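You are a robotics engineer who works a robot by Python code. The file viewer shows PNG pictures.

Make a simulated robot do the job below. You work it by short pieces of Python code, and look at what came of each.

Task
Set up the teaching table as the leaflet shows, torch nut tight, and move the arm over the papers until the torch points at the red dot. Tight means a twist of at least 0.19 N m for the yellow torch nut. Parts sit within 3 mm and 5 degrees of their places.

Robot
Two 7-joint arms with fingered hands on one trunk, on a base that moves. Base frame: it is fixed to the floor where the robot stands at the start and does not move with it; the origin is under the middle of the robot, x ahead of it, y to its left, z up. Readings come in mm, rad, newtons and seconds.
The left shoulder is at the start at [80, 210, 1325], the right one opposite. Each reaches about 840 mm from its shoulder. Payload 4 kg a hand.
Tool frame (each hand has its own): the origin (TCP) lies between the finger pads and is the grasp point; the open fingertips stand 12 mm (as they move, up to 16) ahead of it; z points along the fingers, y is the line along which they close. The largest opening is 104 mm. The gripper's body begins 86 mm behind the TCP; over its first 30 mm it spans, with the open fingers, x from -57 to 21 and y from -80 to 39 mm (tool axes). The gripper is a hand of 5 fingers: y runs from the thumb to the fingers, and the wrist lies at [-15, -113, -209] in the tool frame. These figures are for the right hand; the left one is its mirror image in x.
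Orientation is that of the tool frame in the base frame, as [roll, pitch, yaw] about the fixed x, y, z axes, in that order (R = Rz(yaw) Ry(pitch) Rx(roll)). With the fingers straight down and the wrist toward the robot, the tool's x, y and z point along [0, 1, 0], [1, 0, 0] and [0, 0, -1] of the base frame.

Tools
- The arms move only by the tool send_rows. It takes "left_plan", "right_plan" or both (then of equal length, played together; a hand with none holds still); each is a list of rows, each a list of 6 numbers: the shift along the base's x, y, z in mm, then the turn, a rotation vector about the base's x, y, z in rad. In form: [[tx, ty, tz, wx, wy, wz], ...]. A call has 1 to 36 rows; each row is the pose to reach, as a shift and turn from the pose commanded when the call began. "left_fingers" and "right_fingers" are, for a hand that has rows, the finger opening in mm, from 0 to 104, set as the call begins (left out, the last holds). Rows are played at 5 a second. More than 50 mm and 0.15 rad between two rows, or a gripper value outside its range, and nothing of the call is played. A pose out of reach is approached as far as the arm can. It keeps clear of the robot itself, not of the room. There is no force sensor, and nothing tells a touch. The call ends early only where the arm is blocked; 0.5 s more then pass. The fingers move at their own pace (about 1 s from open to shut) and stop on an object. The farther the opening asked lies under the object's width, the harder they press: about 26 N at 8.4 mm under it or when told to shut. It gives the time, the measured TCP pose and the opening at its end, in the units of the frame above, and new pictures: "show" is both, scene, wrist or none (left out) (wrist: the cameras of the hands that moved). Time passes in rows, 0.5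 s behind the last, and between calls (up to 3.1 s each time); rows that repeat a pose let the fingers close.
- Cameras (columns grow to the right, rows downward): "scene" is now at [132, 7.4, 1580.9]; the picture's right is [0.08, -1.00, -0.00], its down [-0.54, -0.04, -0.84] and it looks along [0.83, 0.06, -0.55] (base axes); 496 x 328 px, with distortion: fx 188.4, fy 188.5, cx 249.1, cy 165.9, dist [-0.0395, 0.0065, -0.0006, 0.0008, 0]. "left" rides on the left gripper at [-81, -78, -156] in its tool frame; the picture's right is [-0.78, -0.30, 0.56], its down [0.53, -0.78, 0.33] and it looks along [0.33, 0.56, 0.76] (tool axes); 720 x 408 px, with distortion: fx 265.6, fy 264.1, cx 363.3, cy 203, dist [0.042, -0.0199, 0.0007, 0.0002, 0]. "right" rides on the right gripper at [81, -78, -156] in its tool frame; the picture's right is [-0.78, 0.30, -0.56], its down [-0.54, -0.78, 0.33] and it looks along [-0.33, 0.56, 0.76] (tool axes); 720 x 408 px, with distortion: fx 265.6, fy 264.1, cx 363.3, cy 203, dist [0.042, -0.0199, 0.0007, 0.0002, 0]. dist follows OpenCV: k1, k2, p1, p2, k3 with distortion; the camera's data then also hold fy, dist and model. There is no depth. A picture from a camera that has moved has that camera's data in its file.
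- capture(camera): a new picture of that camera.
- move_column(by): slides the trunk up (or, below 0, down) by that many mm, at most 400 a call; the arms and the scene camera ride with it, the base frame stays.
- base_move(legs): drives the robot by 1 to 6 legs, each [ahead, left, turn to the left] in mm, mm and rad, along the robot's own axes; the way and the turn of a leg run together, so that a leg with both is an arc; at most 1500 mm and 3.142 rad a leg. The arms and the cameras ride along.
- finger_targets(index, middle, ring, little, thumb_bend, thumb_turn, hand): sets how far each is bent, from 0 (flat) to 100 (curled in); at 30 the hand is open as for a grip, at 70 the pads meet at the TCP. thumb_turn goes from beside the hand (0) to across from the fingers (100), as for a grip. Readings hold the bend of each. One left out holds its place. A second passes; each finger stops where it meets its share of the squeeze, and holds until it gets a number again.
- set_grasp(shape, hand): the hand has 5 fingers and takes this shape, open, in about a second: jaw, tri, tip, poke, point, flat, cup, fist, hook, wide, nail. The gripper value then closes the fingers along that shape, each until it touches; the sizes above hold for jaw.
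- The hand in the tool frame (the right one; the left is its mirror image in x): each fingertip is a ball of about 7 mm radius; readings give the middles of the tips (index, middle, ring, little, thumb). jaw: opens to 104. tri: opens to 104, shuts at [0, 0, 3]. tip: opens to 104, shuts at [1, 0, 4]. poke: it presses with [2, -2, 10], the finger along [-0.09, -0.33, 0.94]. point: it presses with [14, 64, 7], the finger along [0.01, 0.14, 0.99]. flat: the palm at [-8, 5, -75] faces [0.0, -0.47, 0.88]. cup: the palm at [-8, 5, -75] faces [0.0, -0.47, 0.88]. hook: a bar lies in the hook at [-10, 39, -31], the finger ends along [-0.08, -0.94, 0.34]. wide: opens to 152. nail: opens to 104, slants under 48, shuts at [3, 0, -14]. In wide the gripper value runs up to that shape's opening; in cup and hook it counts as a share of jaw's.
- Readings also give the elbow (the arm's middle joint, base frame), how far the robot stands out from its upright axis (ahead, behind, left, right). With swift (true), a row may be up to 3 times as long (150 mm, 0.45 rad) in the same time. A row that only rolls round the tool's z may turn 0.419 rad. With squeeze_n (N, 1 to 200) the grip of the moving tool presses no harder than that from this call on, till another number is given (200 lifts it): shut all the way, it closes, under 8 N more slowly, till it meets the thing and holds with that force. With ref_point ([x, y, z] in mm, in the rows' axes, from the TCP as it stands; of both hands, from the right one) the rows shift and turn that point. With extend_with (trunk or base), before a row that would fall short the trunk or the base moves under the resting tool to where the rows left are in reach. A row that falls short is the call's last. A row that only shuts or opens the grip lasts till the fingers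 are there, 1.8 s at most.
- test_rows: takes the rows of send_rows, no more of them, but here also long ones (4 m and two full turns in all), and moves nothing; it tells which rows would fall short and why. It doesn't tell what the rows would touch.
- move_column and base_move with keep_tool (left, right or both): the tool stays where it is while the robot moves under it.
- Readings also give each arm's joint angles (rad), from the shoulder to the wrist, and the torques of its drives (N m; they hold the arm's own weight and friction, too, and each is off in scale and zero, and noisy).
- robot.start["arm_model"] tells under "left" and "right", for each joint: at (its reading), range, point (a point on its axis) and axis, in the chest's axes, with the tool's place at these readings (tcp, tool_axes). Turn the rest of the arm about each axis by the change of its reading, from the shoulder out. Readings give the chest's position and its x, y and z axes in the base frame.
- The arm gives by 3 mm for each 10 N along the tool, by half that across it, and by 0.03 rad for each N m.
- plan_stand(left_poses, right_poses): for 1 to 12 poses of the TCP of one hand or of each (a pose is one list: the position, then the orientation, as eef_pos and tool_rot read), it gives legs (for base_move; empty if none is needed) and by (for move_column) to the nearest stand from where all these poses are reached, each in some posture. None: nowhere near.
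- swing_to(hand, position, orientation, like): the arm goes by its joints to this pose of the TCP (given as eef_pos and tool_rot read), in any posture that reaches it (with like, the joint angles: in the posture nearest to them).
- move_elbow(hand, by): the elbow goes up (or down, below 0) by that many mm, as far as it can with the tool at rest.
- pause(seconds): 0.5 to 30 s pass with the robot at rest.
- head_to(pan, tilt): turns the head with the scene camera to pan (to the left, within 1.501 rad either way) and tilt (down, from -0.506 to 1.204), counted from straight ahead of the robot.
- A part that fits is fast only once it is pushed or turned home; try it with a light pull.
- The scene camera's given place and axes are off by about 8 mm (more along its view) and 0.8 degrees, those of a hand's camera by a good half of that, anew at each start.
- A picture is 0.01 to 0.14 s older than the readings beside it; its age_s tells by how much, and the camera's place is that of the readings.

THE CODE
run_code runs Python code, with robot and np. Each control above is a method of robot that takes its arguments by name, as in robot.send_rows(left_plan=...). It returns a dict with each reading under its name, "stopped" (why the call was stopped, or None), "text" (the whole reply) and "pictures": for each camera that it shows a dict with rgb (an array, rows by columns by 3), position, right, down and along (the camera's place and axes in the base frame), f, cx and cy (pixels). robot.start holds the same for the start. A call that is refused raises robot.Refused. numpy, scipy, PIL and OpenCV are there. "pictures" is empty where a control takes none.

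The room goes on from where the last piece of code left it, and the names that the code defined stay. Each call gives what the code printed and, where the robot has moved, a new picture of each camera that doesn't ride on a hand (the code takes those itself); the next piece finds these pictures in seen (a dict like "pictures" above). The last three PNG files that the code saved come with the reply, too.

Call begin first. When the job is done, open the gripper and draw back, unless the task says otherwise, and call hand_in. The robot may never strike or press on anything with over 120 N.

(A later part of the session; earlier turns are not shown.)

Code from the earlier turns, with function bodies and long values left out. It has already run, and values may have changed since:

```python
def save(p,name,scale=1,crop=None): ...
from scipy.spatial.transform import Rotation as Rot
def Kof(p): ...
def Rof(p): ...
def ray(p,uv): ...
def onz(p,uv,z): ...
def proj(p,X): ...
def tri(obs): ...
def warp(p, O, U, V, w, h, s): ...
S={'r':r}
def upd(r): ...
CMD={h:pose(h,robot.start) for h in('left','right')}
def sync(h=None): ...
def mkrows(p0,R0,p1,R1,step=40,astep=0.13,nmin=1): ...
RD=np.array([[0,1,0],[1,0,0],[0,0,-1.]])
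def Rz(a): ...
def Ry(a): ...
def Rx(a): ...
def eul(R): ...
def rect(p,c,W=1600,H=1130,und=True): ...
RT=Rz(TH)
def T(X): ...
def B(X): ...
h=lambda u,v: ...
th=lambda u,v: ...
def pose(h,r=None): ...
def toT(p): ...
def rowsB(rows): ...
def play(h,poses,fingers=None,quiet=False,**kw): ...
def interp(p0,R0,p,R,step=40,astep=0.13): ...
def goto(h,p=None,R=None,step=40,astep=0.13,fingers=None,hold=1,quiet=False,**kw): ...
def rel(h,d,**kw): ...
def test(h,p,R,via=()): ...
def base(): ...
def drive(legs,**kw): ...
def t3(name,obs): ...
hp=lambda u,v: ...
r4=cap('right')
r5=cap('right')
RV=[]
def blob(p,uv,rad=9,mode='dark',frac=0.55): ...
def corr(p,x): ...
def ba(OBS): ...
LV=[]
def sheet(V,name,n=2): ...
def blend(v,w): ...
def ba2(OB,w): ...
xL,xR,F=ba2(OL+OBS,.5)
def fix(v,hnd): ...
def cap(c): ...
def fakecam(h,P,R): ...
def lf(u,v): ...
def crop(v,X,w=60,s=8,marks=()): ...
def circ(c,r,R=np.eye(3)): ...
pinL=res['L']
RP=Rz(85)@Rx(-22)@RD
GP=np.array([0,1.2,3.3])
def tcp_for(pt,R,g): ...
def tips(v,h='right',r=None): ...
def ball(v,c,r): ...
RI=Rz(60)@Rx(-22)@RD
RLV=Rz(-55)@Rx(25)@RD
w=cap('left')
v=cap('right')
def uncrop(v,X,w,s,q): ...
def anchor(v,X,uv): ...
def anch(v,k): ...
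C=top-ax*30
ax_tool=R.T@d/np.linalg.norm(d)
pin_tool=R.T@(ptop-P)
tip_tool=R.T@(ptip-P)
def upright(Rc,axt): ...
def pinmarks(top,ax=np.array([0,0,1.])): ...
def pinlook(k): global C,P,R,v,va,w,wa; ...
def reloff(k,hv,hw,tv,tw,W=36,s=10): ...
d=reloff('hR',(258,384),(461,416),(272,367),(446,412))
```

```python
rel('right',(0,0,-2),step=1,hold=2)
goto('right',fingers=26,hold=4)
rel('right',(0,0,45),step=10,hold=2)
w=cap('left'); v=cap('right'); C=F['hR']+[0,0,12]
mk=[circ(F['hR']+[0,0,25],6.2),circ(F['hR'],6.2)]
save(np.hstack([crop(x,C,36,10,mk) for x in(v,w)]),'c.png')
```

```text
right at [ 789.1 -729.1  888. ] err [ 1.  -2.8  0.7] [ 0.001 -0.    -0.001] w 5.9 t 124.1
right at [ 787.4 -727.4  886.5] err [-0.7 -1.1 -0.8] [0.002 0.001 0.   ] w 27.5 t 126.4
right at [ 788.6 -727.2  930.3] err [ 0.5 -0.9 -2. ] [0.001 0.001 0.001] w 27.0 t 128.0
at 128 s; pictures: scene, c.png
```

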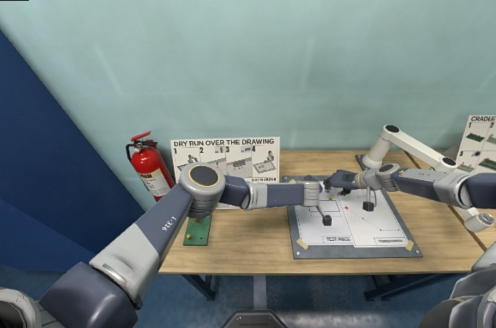

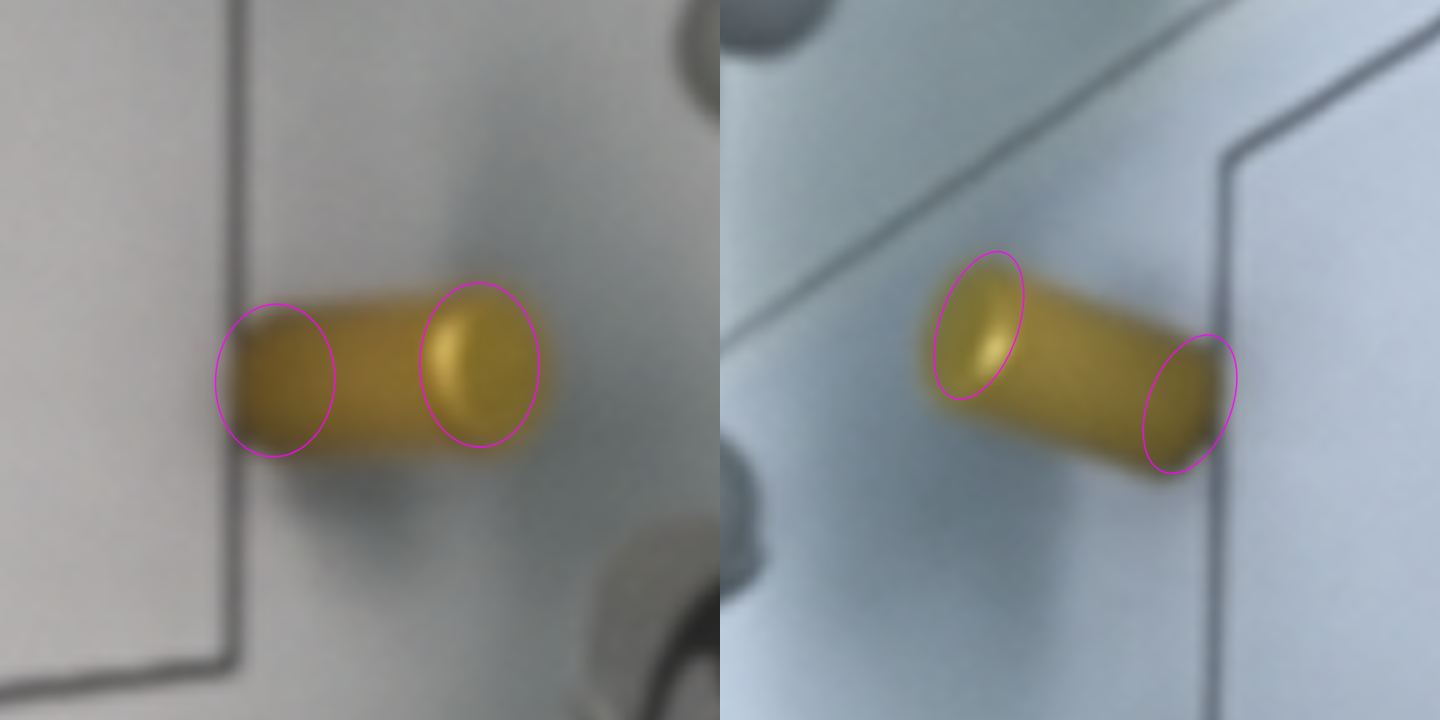

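```python
def parkL():
    goto('left',(700,-540,1100),quiet=True); goto('left',(600,-330,1290),Rz(-30)@RD,quiet=True); goto('left',(570,60,1330),RD)
parkL()
rel('right',(0,0,50),quiet=True)
goto('right',(620,-400,990),RP,quiet=True)
goto('right',(575,-190,950),RP,fingers=26,quiet=True)
r=goto('right',tcp_for(np.r_[pinL[:2],918],RP,GP),RP,hold=4,step=15); print(T(r['right_elbow']))
v=cap('right'); P,R=v['tool']; print(P+R@GP,pinL); tp=tips(v)
save(crop(v,P,70,6,[ball(v,tp[i],7) for i in(0,1,4)]+[circ(pinL,6.5),circ(pinL-[0,0,25],6.5)]),'c.png'); save(v,'r.png',2)
```

```text
left at [ 573.3   56.7 1329. ] err [ 3.3 -3.3 -1. ] [ 0.005 -0.002  0.   ] w 4.6 t 135.9
right at [ 621.1 -151.4  919.9] err [ 0.4 -0.2 -1.2] [0.003 0.003 0.003] w 27.0 t 146.7
[ 490.354 -554.396 1103.8  ]
[ 622.146 -150.718  916.74 ] [ 622.029 -150.088  898.171]
at 147 s; pictures: scene, c.png, r.png
```

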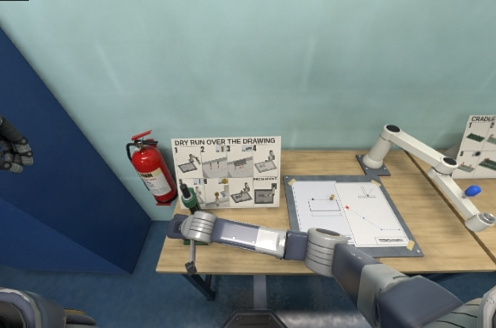

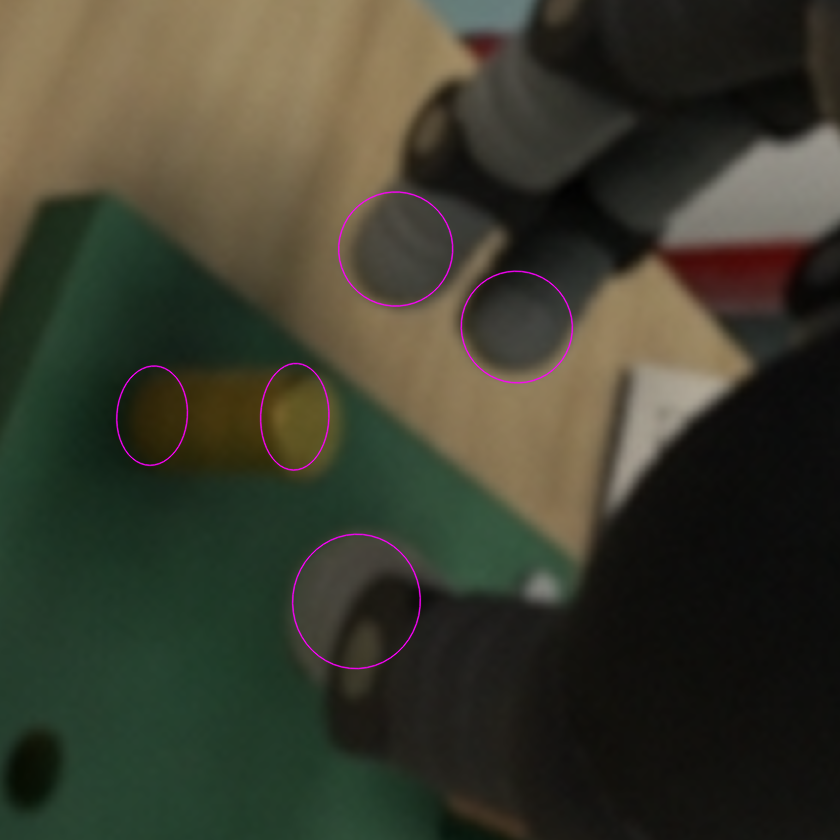

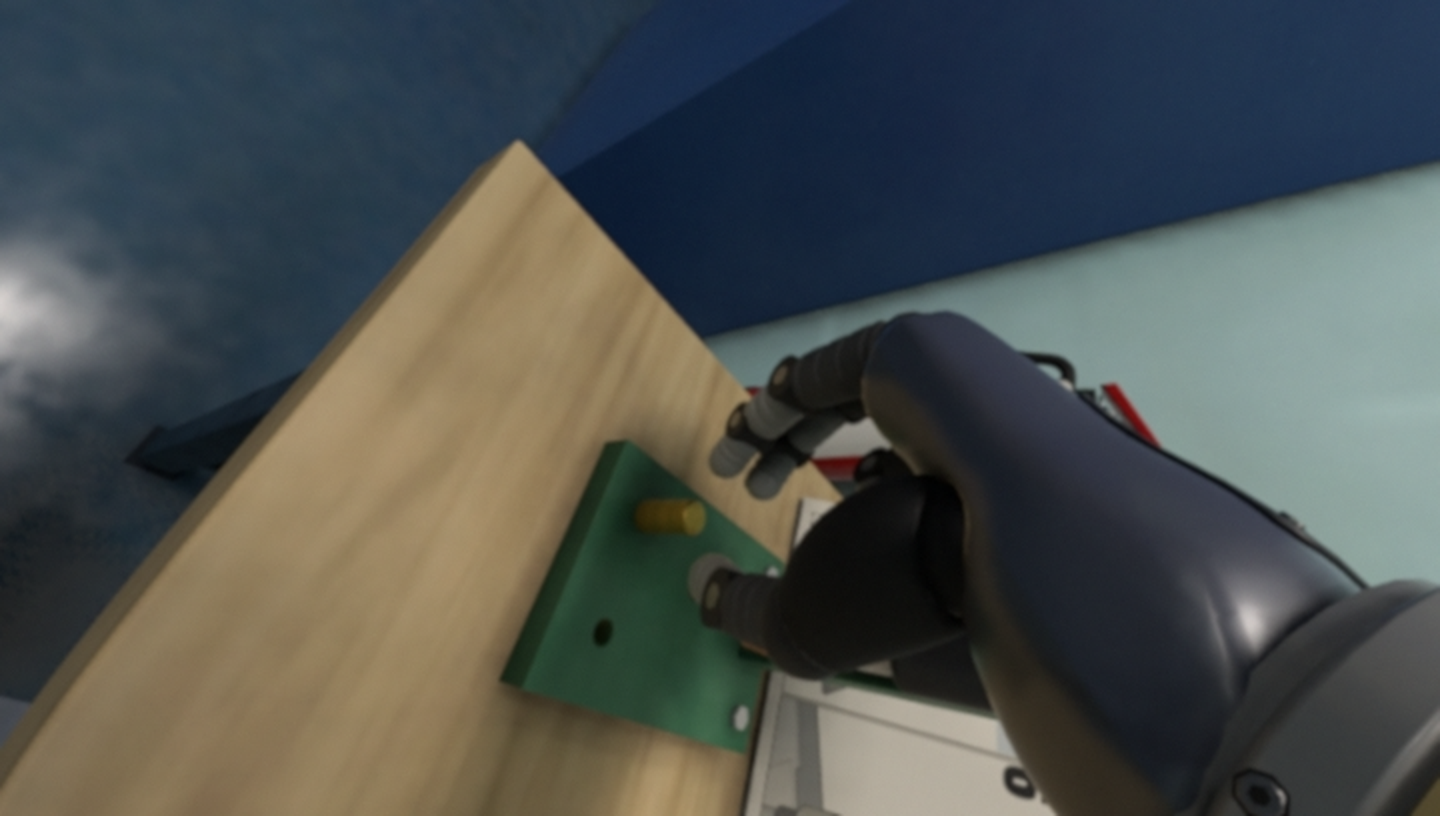

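```python
r=goto('right',tcp_for(np.r_[pinL[:2]+[0,0],890],RP,GP),RP,hold=3,step=8)
r=goto('right',fingers=0,hold=6,squeeze_n=12); print(r['right_fingertips'])
v=cap('right'); Pg,Rg=v['tool']
c1=crop(v,Pg,60,6)
r=rel('right',(0,0,24),step=4,hold=2); print(r['right_fingertips'])
v=cap('right'); P,R=v['tool']; top=P+R@pin_tool; ax=R@ax_tool
save(np.hstack([c1,crop(v,P,60,6,pinmarks(top,ax))]),'c.png')
rel('right',(-30,-30,20),step=20,quiet=True)
```

```text
right at [ 619.5 -153.8  892.4] err [-1.2 -2.6 -0.7] [0.003 0.003 0.003] w 27.0 t 148.2
right at [ 619.1 -153.5  892.6] err [-1.6 -2.3 -0.5] [0.003 0.003 0.003] w 6.8 t 150.8
[[9.1, 7.2, 4.2], [-8.9, 9.6, 3.2], [-25.0, -4.9, -64.8], [-36.8, -6.4, -70.2], [0.0, -10.1, 2.8]]
right at [ 620.1 -151.5  913.8] err [-0.6 -0.3 -3.3] [0.003 0.003 0.003] w 6.3 t 152.5
[[9.3, 5.8, 4.3], [-8.9, 9.6, 3.2], [-25.0, -4.9, -64.8], [-37.3, -6.2, -70.7], [0.0, -10.1, 2.8]]
at 154 s; pictures: scene, c.png
```

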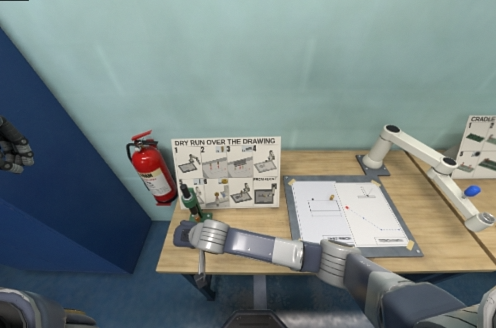

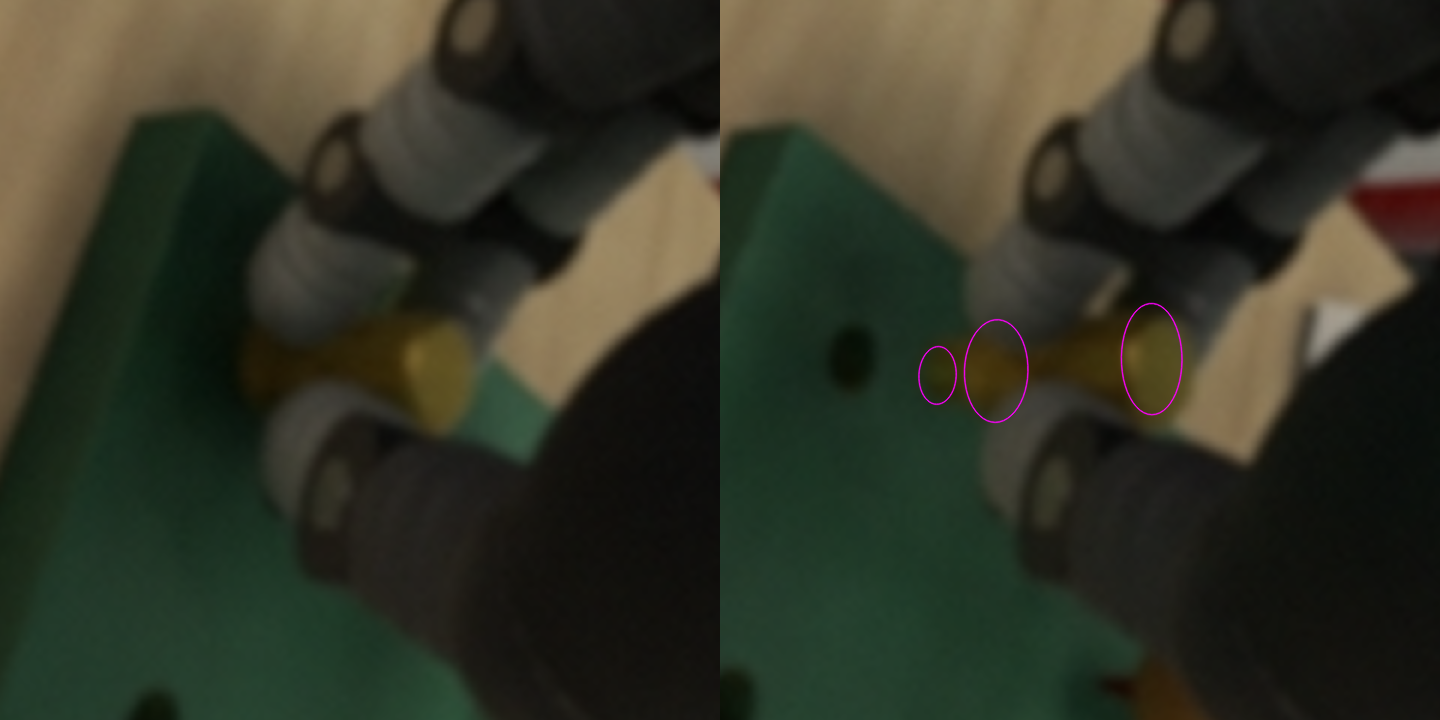

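```python
goto('right',(640,-420,990),RI,quiet=True)
r=upd(robot.move_elbow(hand='right',by=120)); print(T(r['right_elbow']))
r=goto('right',tcp_for(F['hL']+[0,0,25],RI,tip_tool),RI,hold=3); print(T(r['right_elbow']),r['right_fingertips'])
goto('left',(600,-330,1280),Rz(-30)@RD,quiet=True)
r=goto('left',(680,-500,1080),RLV,quiet=True); print(T(r['left_elbow']))
r=goto('left',(720,-535,935),RLV,hold=3); print(T(r['left_elbow']))
w=cap('left'); v=cap('right'); P,R=v['tool']; top=P+R@pin_tool; ax=R@ax_tool; C=top-ax*30
save(np.hstack([crop(x,C,45,8,pinmarks(top,ax)+[circ(F['hL'],4)]) for x in(v,w)]),'c.png'); save(w,'l.png',2)
```

```text
[ 391.505 -740.144 1084.4  ]
right at [ 786.4 -646.6  920.4] err [ 1.4 -0.1 -3.7] [ 0.003  0.001 -0.002] w 6.4 t 159.1
[ 379.291 -799.746 1121.9  ] [[7.5, 5.7, 2.6], [-9.3, 8.8, 2.7], [-24.9, -4.2, -65.4], [-37.3, -6.2, -70.7], [-1.0, -11.4, 1.2]]
[ 595.352 -158.162 1330.2  ]
left at [ 718.9 -533.6  932.1] err [-1.1  1.4 -2.9] [0.002 0.002 0.001] w 4.6 t 165.7
[ 582.682 -204.996 1243.8  ]
at 166 s; pictures: scene, c.png, l.png
```

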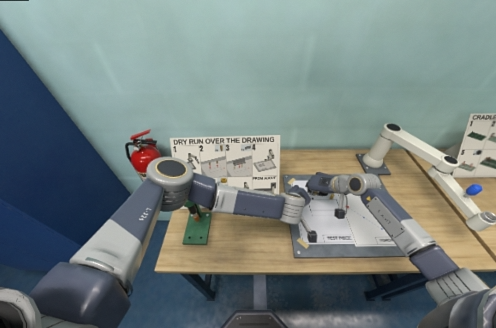

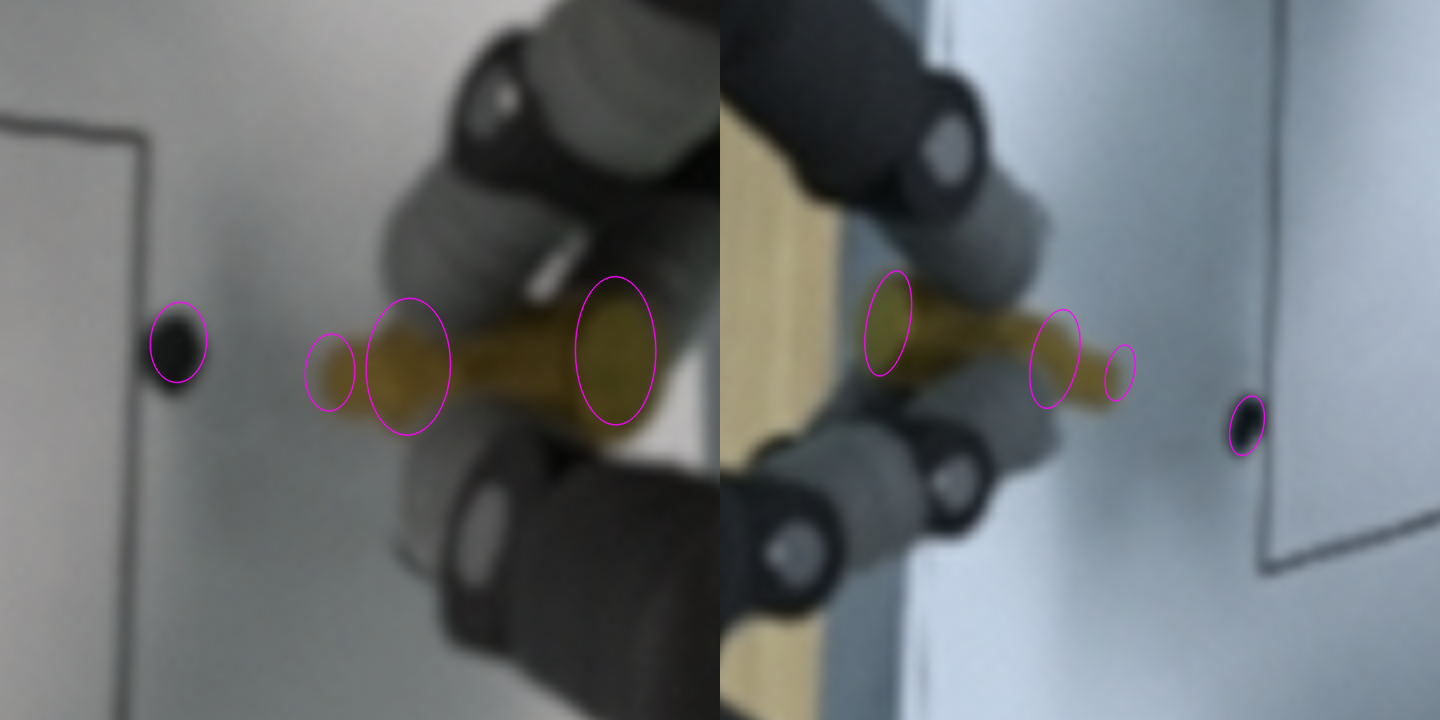

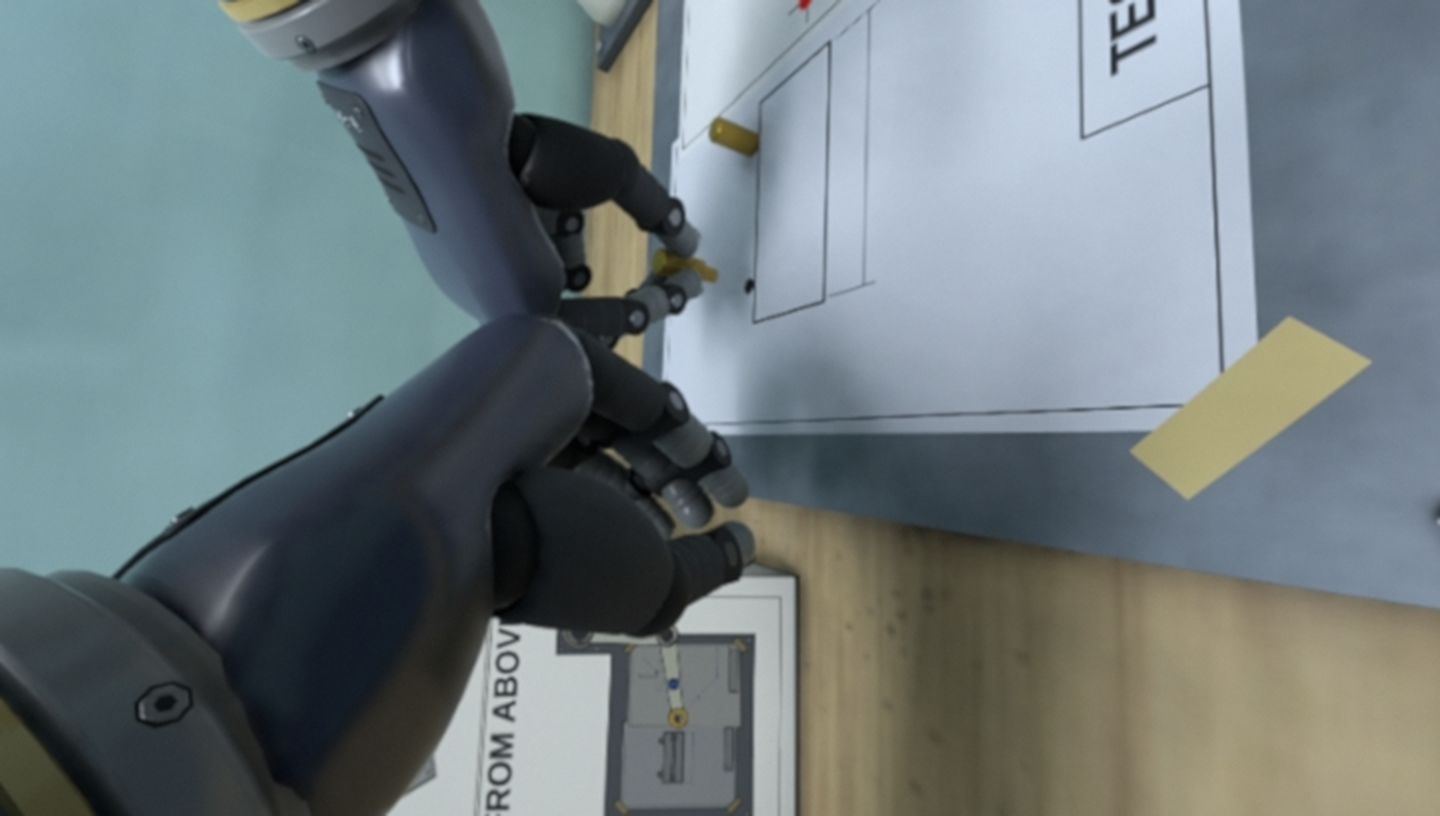

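```python
va,wa=anch(v,'hL'),anch(w,'hL')
ptop=t3('top',[(va,uncrop(v,C,45,8,(618,366))),(wa,uncrop(w,C,45,8,(166,325)))])
ptip=t3('tip',[(va,uncrop(v,C,45,8,(343,378))),(wa,uncrop(w,C,45,8,(387,380)))])
d=ptop-ptip; print(np.linalg.norm(d),d/np.linalg.norm(d))
ax_tool=R.T@d/np.linalg.norm(d); pin_tool=R.T@(ptop-P); tip_tool=R.T@(ptip-P); PL=np.linalg.norm(d)
RI2=upright(CMD['right'][1],ax_tool)
off=CMD['right'][0]-P; print(off)
goto('right',tcp_for(F['hL']+[0,0,6],RI2,tip_tool)+off*0.8,RI2,hold=4,step=8)
pinlook('hL')
```

```text
top [ 789.2 -648.8  926.4] [0.15, 0.15]
tip [ 792.4 -650.3  892.6] [0.02, 0.02]
33.90699438909912 [-0.096  0.042  0.995]
[0.409 2.803 4.291]
right at [ 785.2 -645.9  906.2] err [ 0.1  0.1 -2.9] [-0.    -0.001 -0.002] w 6.1 t 167.7
tip-hole [0.329 0.868 6.847] axis [-0.  0.  1.] cmd-meas [0.006 1.356 2.587]
at 168 s; pictures: scene, c.png
```

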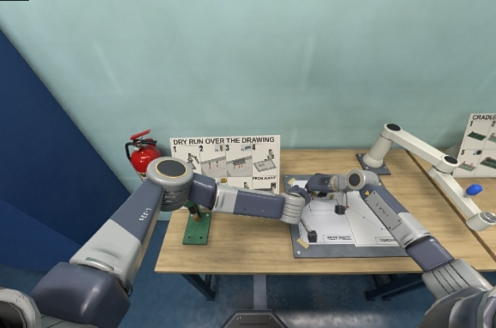

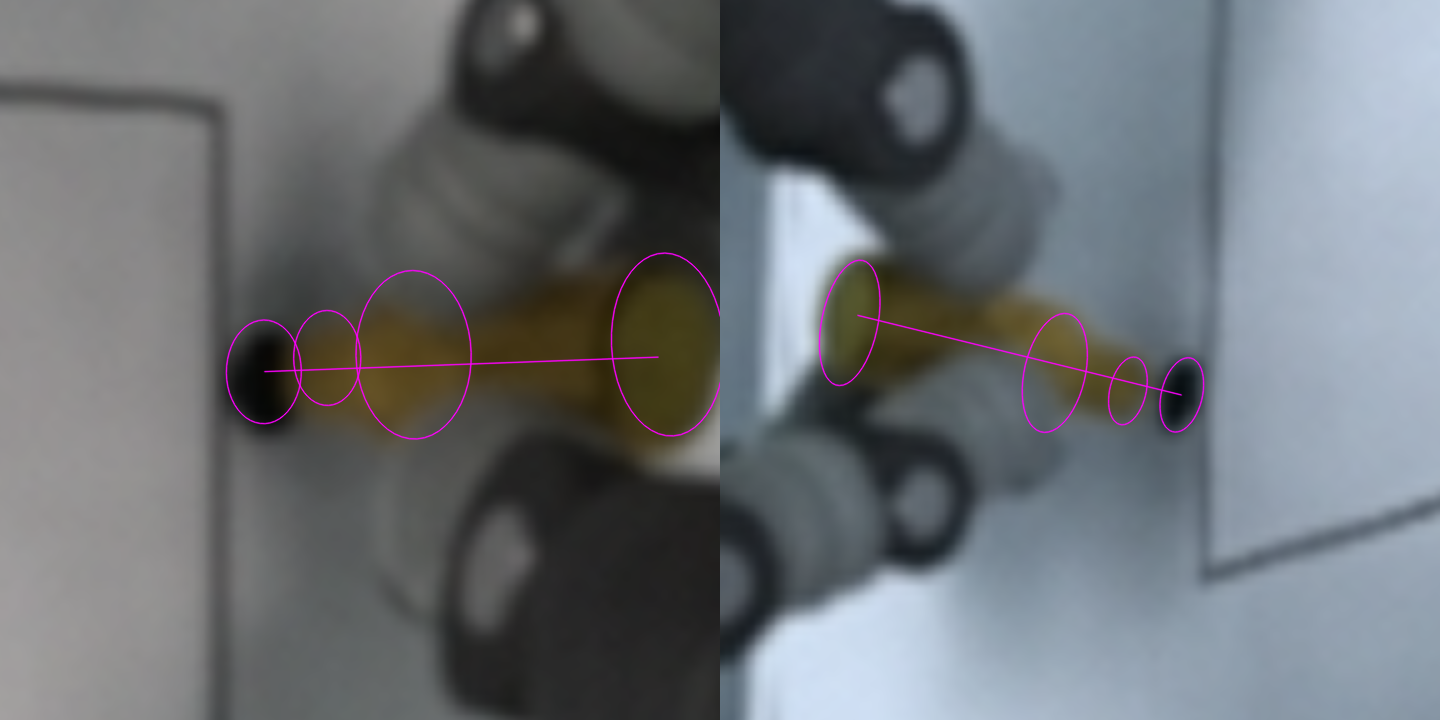

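```python
d=reloff('hL',(263,384),(461,395),(314,377),(408,388))
rel('right',(-d[0],-d[1],-d[2]+1.5),step=1.5,hold=2)
rel('right',(0,0,-4.5),step=1.2,hold=2)
pinlook('hL'); print(S['r']['right_fingertips'])
```

```text
[-0.656  0.596  7.001] [0.42, 0.42]
right at [ 785.8 -646.8  901.9] err [ 0.  -0.2 -1.7] [-0.    -0.001 -0.002] w 6.6 t 169.0
right at [ 786.  -647.1  897.5] err [ 0.2 -0.4 -1.6] [ 0.001  0.    -0.002] w 5.9 t 170.3
tip-hole [ 1.64   0.303 -2.373] axis [ 0.    -0.001  1.   ] cmd-meas [-0.667  1.354  1.802]
[[9.1, 5.6, 4.6], [-9.3, 8.8, 2.7], [-24.9, -4.2, -65.4], [-37.3, -6.2, -70.7], [-0.5, -10.9, 1.4]]
at 170 s; pictures: scene, c.png
```

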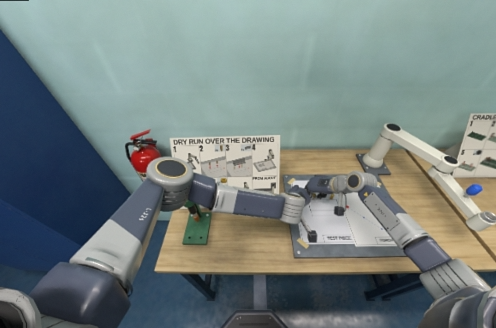

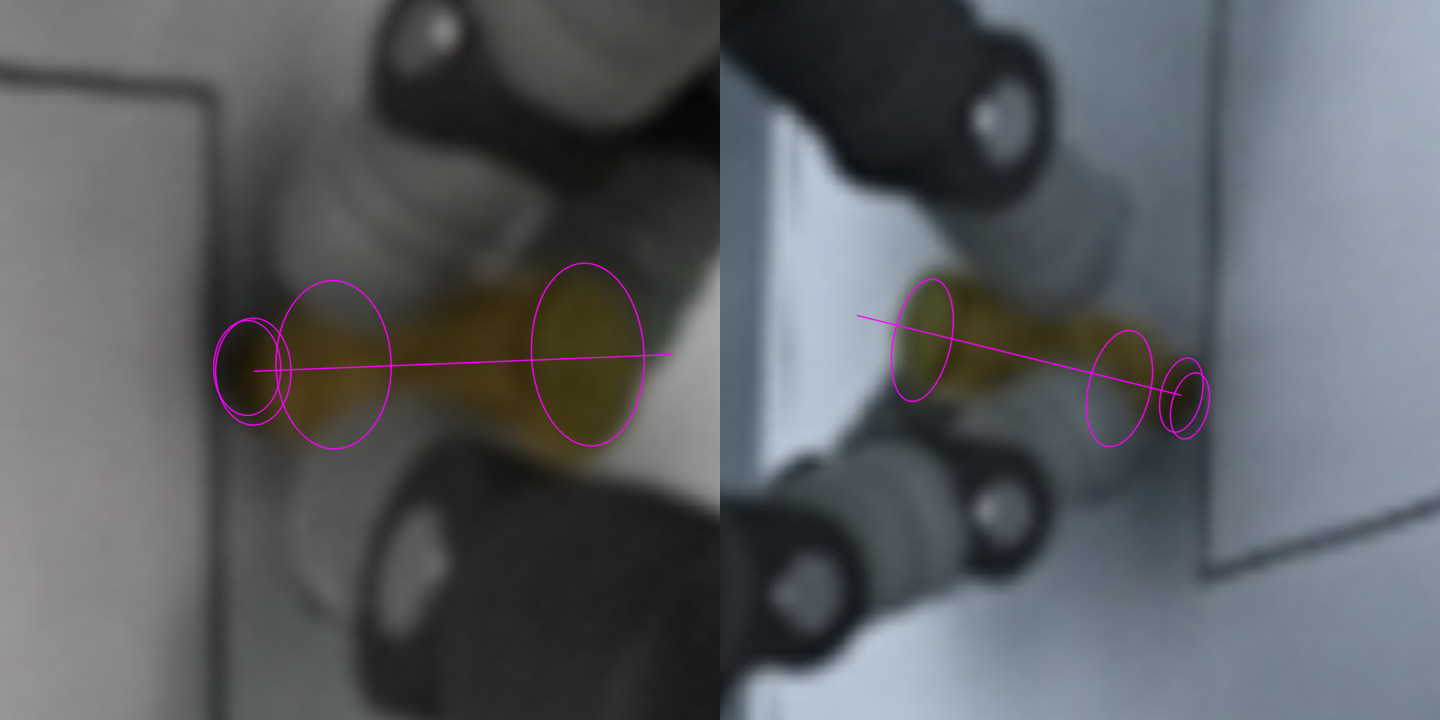

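```python
rel('right',(-0.3,0,-9.5),step=1.3,hold=3)
pinlook('hL'); print(S['r']['right_fingertips'])
```

```text
right at [ 785.8 -648.6  889.7] err [ 0.4 -2.   0.1] [ 0.002 -0.002 -0.002] w 5.8 t 172.6
tip-hole [  0.906  -0.542 -10.977] axis [-0.002 -0.002  1.   ] cmd-meas [-0.161  2.232  0.92 ]
[[9.1, 5.6, 4.6], [-9.3, 8.8, 2.7], [-24.9, -4.2, -65.4], [-37.3, -6.2, -70.7], [-0.7, -9.5, 2.0]]
at 173 s; pictures: scene, c.png
```

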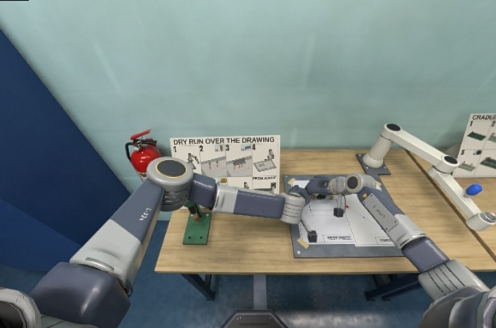

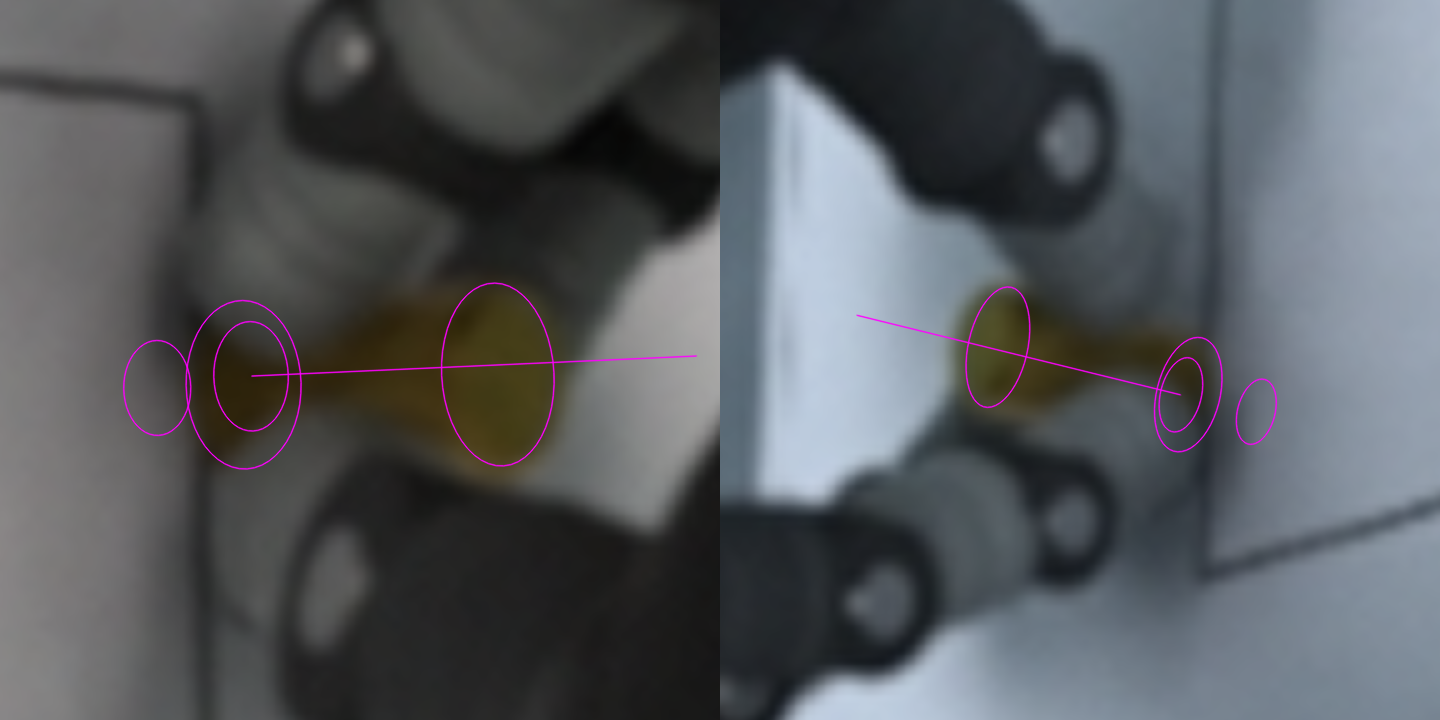

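```python
rel('right',(0,0,-1),step=1,hold=1,quiet=True)
goto('right',fingers=26,hold=4,quiet=True)
rel('right',(0,0,60),step=10,hold=2)
w=cap('left'); v=cap('right'); C=(F['hR']+F['hL'])/2+[-15,0,5]
mk=[circ(F[k]+[0,0,z],6.2) for k in('hL','hR') for z in(0,25.5)]
ctr=(F['hL']+F['hR'])/2; ul=(F['hL']-F['hR']); ul[2]=0; ul/=np.linalg.norm(ul); ua=np.array([ul[1],-ul[0],0])
OC=ctr-ua*31
def rectm(c,ua,ul,a=25,l=60): return np.array([c+ua*a*i+ul*l*j for i,j in[(1,1),(1,-1),(-1,-1),(-1,1),(1,1)]])
mk.append(rectm(OC,ua,ul)); print(OC,ul)
save(np.hstack([crop(x,C,100,4,mk) for x in(v,w)]),'c.png')
```

```text
right at [ 786.7 -646.9  948.6] err [ 1.2 -0.2  0. ] [-0.    -0.001 -0.002] w 27.2 t 176.8
[ 758.53  -687.775  871.659] [0.01 1.   0.  ]
at 177 s; pictures: scene, c.png
```

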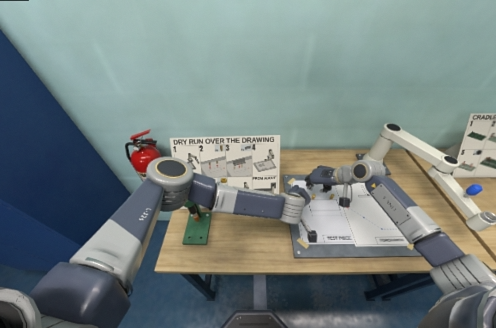

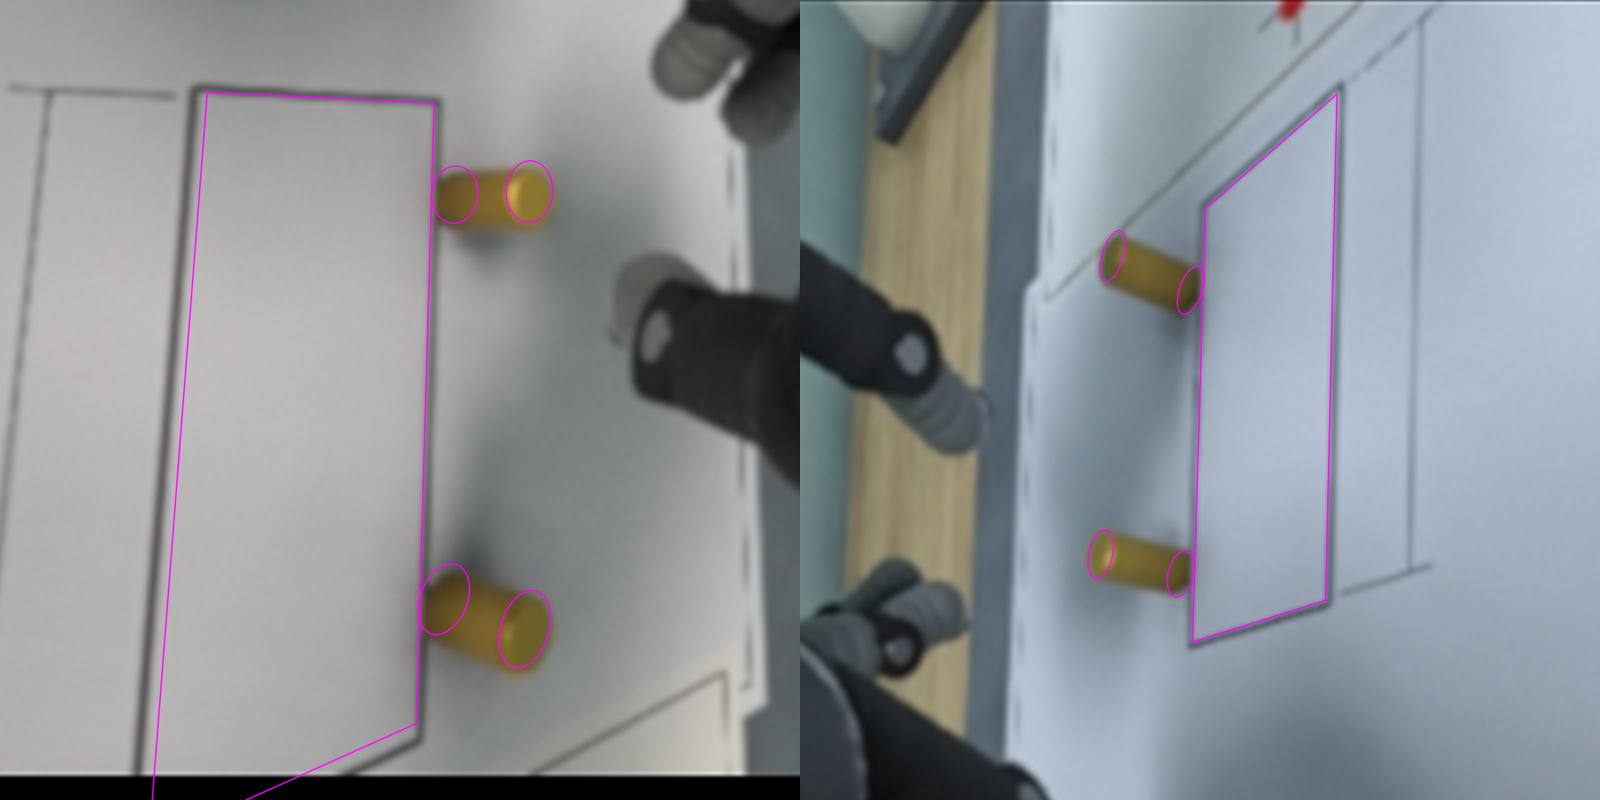

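```python
r4f,r5f=fix(r4,'right'),fix(r5,'right'); RVf=[fix(x,'right') for x in RV]; LVf=[fix(x,'left') for x in LV]
nut=t3('nut top',[(r4f,hp(433,305)),(r5f,hp(336,270)),(RVf[2],(363,34)),(RVf[3],(131,39)),(LVf[1],(308,100))])
t3('T near-back',[(r4f,hp(374,254)),(r5f,hp(232,205)),(RVf[3],(81,33))])
t3('flap corner',[(r4f,hp(366,447)),(r5f,hp(273,494)),(RVf[0],(127,61)),(RVf[2],(335,79)),(RVf[3],(134,101))])
t3('strut',[(r4f,hp(287,368)),(r5f,hp(113,398)),(RVf[0],(37,20)),(RVf[3],(61,77))])
t3('leaf TR',[(r4f,hp(287,321)),(LVf[0],(188,123)),(LVf[1],(165,17)),(LVf[3],(171,49))])
t3('leaf BR',[(r4f,hp(43,613)),(LVf[0],(372,287)),(RVf[2],(226,84))])
t3('T web near top',[(r4f,hp(342,235)),(r5f,hp(166,171))])
for z in(860,865):
  print([onz(r5f,hp(*uv),z).round(1) for uv in[(126,223),(232,205),(17,51),(125,43),(185,0),(600,420),(980,815)]])
AM=robot.start['arm_model']
def fk(hn,q,chest,Rc):
    m=AM[hn]; Rr=np.eye(3); t=np.zeros(3); pts=[]
    for i in range(7):
        p=np.array(m['point'][i]); a=np.array(m['axis'][i]); a=a/np.linalg.norm(a)
        pts.append(Rr@p+t)
        Ri=Rot.from_rotvec(a*(q[i]-m['at'][i])).as_matrix()
        t=t+Rr@(p-Ri@p); Rr=Rr@Ri
    P=Rr@np.array(m['tcp'])+t; Rt=Rr@np.array(m['tool_axes']).T
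    return chest+Rc@P,Rc@Rt,np.array(pts)@Rc.T+chest
def chest(r=None):
    r=r or S['r']; return T(r['chest position']),RT.T@np.array(r['chest axes']).T
for hn in('left','right'):
    P,R,pts=fk(hn,S['r'][hn+'_joint angles'],*chest()); print(P,pose(hn)[0],Rot.from_matrix(R@pose(hn)[1].T).as_rotvec()); print(pts,T(S['r'][hn+'_elbow']))
```

```text
nut top [1058.1 -413.4  882.4] [1.08, 1.07, 0.59, 1.93, 2.05]
T near-back [1051.  -341.   861.9] [1.22, 1.37, 0.17]
flap corner [ 948.3 -496.5  862.9] [0.98, 1.05, 0.3, 1.61, 0.52]
strut [ 937.5 -410.9  858.1] [3.09, 0.86, 5.0, 2.88]
leaf TR [ 908.9 -496.  1122.7] [0.38, 0.92, 0.88, 1.71]
leaf BR [ 758.8 -498.1  864.3] [0.16, 1.83, 1.87]
T web near top [1028.3 -332.4  892.9] [0.02, 0.02]
[array([1002.8, -330.5,  860. ]), array([1051. , -341.3,  860. ]), array([1028.7, -213.1,  860. ]), array([1078.4, -224.3,  860. ]), array([1129.5, -202.3,  860. ]), array([1122.5, -592.9,  860. ]), array([ 1109.5, -1099.9,   860. ])]
[array([1001.7, -333.8,  865. ]), array([1049.2, -344.4,  865. ]), array([1027.2, -217.9,  865. ]), array([1076.3, -229. ,  865. ]), array([1126.7, -207.2,  865. ]), array([1119.8, -592.7,  865. ]), array([ 1106.9, -1093.1,   865. ])]
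[ 715.407 -534.761  934.332] [ 719.351 -533.937  932.2  ] [-0.001 -0.003  0.001]
[[ 294.928 -178.802 1396.852]
 [ 294.92  -178.713 1326.852]
 [ 379.808 -192.722 1300.313]
 [ 582.706 -207.127 1244.642]
 [ 571.469 -298.311 1210.417]
 [ 588.903 -485.168 1130.351]
 [ 632.463 -506.057 1079.692]] [ 582.682 -204.996 1243.8  ]
[ 782.979 -646.827  949.15 ] [ 786.671 -646.901  948.6  ] [ 0.001 -0.003  0.001]
[[ 296.898 -598.797 1396.306]
 [ 296.891 -598.705 1326.306]
 [ 333.684 -659.629 1271.227]
 [ 401.431 -809.892 1139.629]
 [ 490.664 -771.603 1153.08 ]
 [ 688.619 -722.11  1154.809]
 [ 723.149 -693.644 1100.901]] [ 400.942 -809.362 1142.5  ]
at 177 s; pictures: none, as the robot has not moved
```

```python
goto('right',(720,-720,1150),Rz(30)@RD,quiet=True)
parkL()
BV=[]
for P,R in [((470,-20,1120),Rz(-100)@Ry(-35)@RD),((400,20,1000),Rz(-110)@Ry(-40)@RD)]:
    t=test('left',P,R); print(t)
    if 'short' in t: continue
    r=goto('left',P,R,hold=2); print(T(r['left_elbow'])); BV.append(cap('left')); save(BV[-1],'l%d.png'%len(BV),2)
```

```text
left at [ 568.1   56.7 1332.7] err [-1.9 -3.3  2.7] [-0.001  0.002  0.002] w 4.6 t 185.6
every row is in reach
left 
left at [ 469.1  -21.2 1119.3] err [-0.9 -1.2 -0.7] [-0.001  0.003  0.003] w 4.6 t 189.4
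[ 229.205  110.379 1253.   ]
every row is in reach
left 
left at [ 398.2   20.5 1000.5] err [-1.8  0.5  0.5] [-0.004 -0.002  0.007] w 4.6 t 190.8
[ 284.188  123.871 1291.2  ]
at 191 s; pictures: scene, l1.png, l2.png
```

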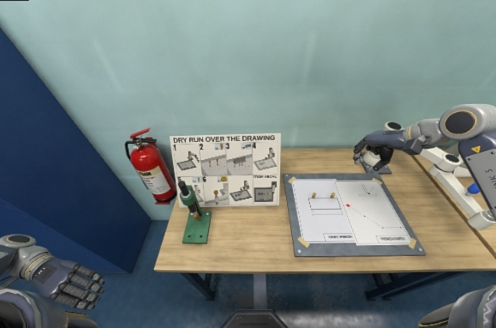

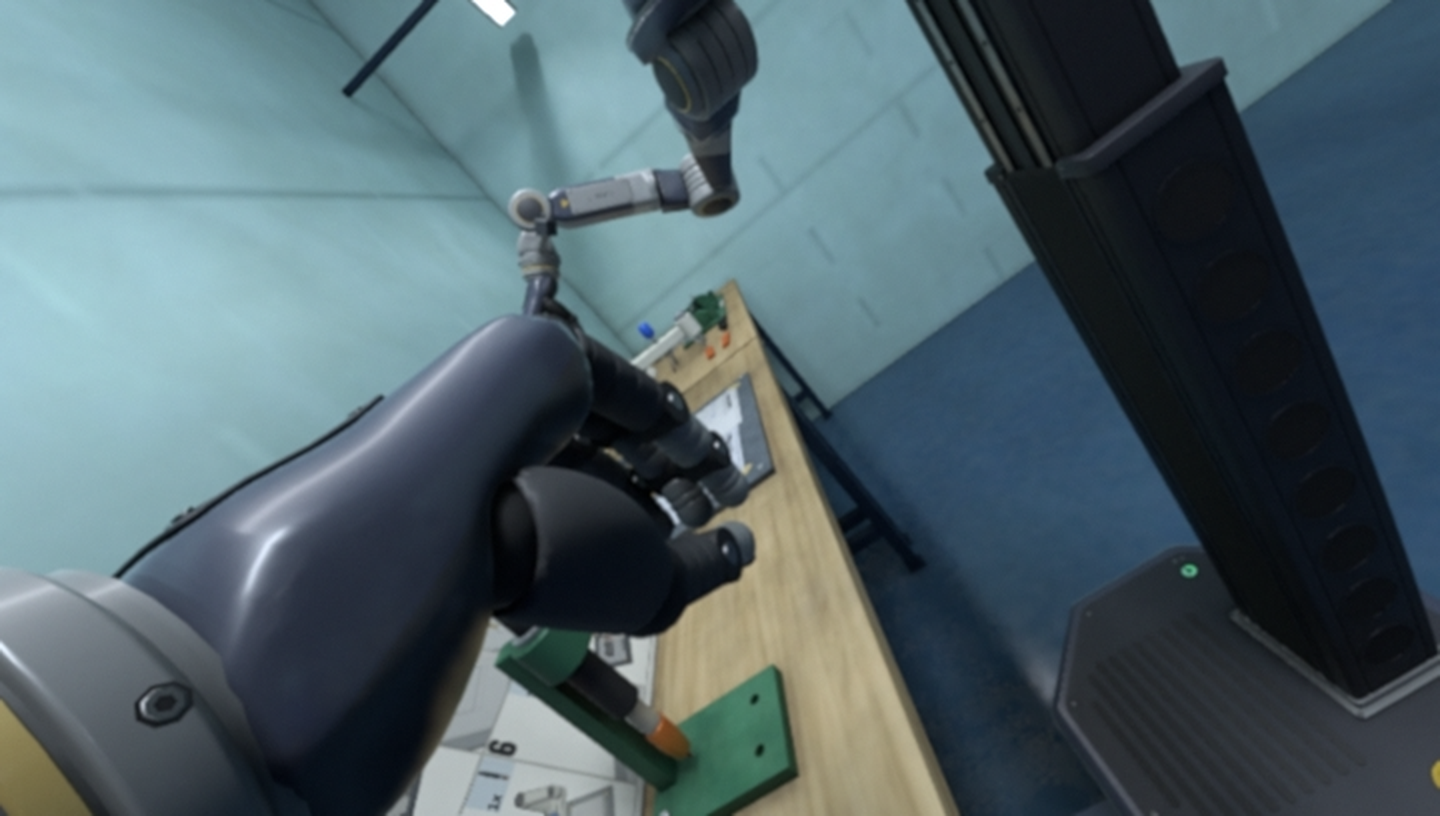

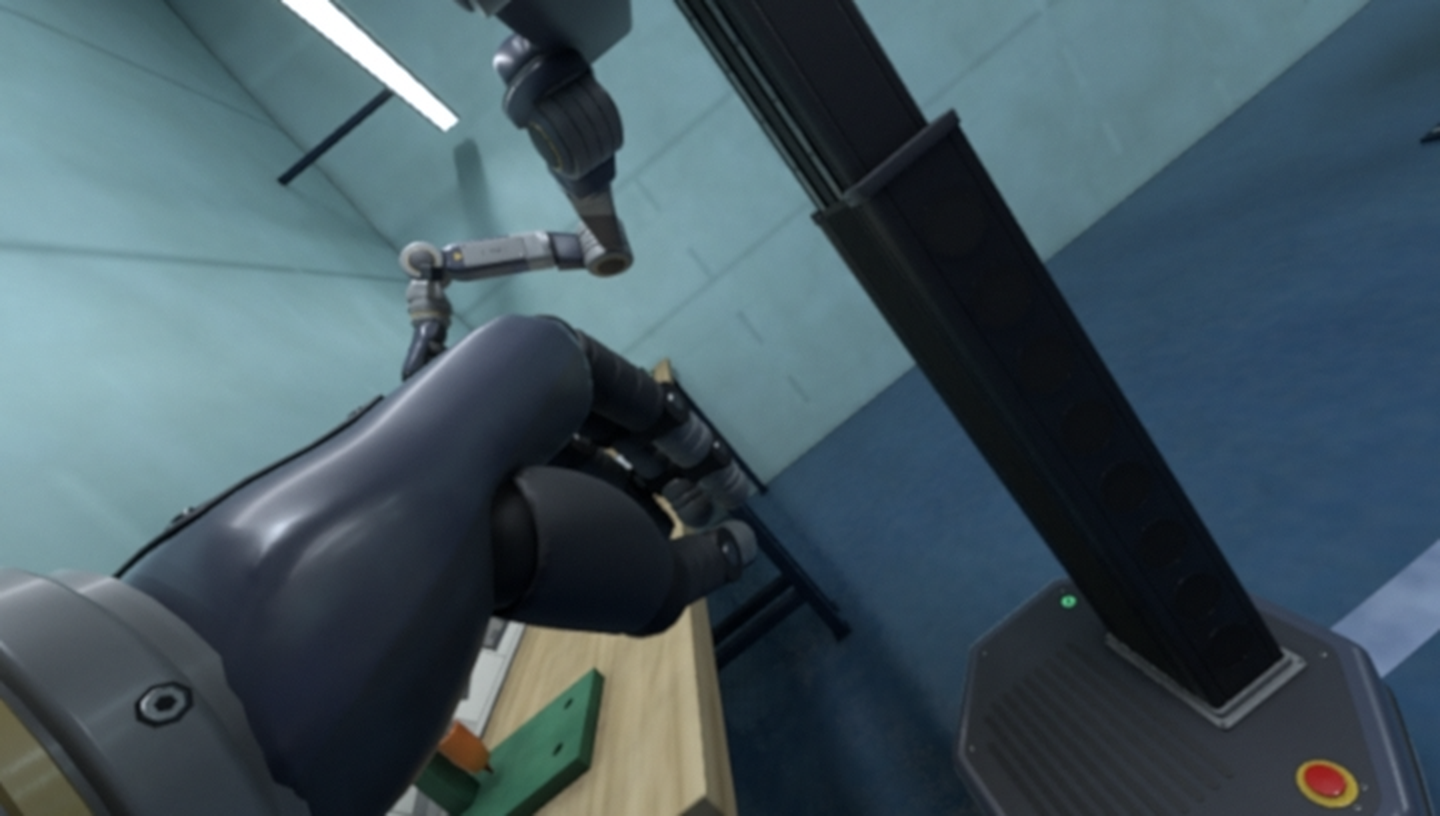

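```python
a,b=BV
t3('sleeve top front-left',[(a,hp(1060,166)),(b,hp(845,198))])
t3('sleeve top back-left',[(a,hp(1222,62)),(b,hp(953,112))])
t3('sleeve top front-right',[(a,hp(989,174)),(b,hp(813,217))])
t3('foot FL',[(a,hp(1362,708)),(b,hp(1222,722))])
t3('foot FR',[(a,hp(1232,614)),(b,hp(1107,640))])
t3('base front corner',[(a,hp(1058,703)),(b,hp(960,755))])
t3('leg foot',[(a,hp(915,565)),(b,hp(840,632))])
print(base()); print([onz(a,hp(*uv),860).round() for uv in[(945,800),(850,570),(770,380)]],onz(b,hp(708,797),860))
```

```text
sleeve top front-left [ 154.4 -340.1 1035.6] [1.4, 1.4]
sleeve top back-left [  43.9 -306.5 1035.8] [0.77, 0.77]
sleeve top front-right [ 150.6 -462.2 1034.2] [0.8, 0.8]
foot FL [ 147.7 -306.7  247.2] [3.28, 3.28]
foot FR [ 148.5 -487.2  233.2] [1.37, 1.37]
base front corner [ 443.6 -516.1  201.7] [3.17, 3.17]
leg foot [  545.9 -1157.8    22.3] [2.36, 2.36]
(array([ 214.5, -383.1]), np.float64(0.29), 1318.1)
[array([507., -70., 860.]), array([ 505., -277.,  860.]), array([ 502., -876.,  860.])] [509.13  -41.641 860.   ]
at 191 s; pictures: none, as the robot has not moved
```

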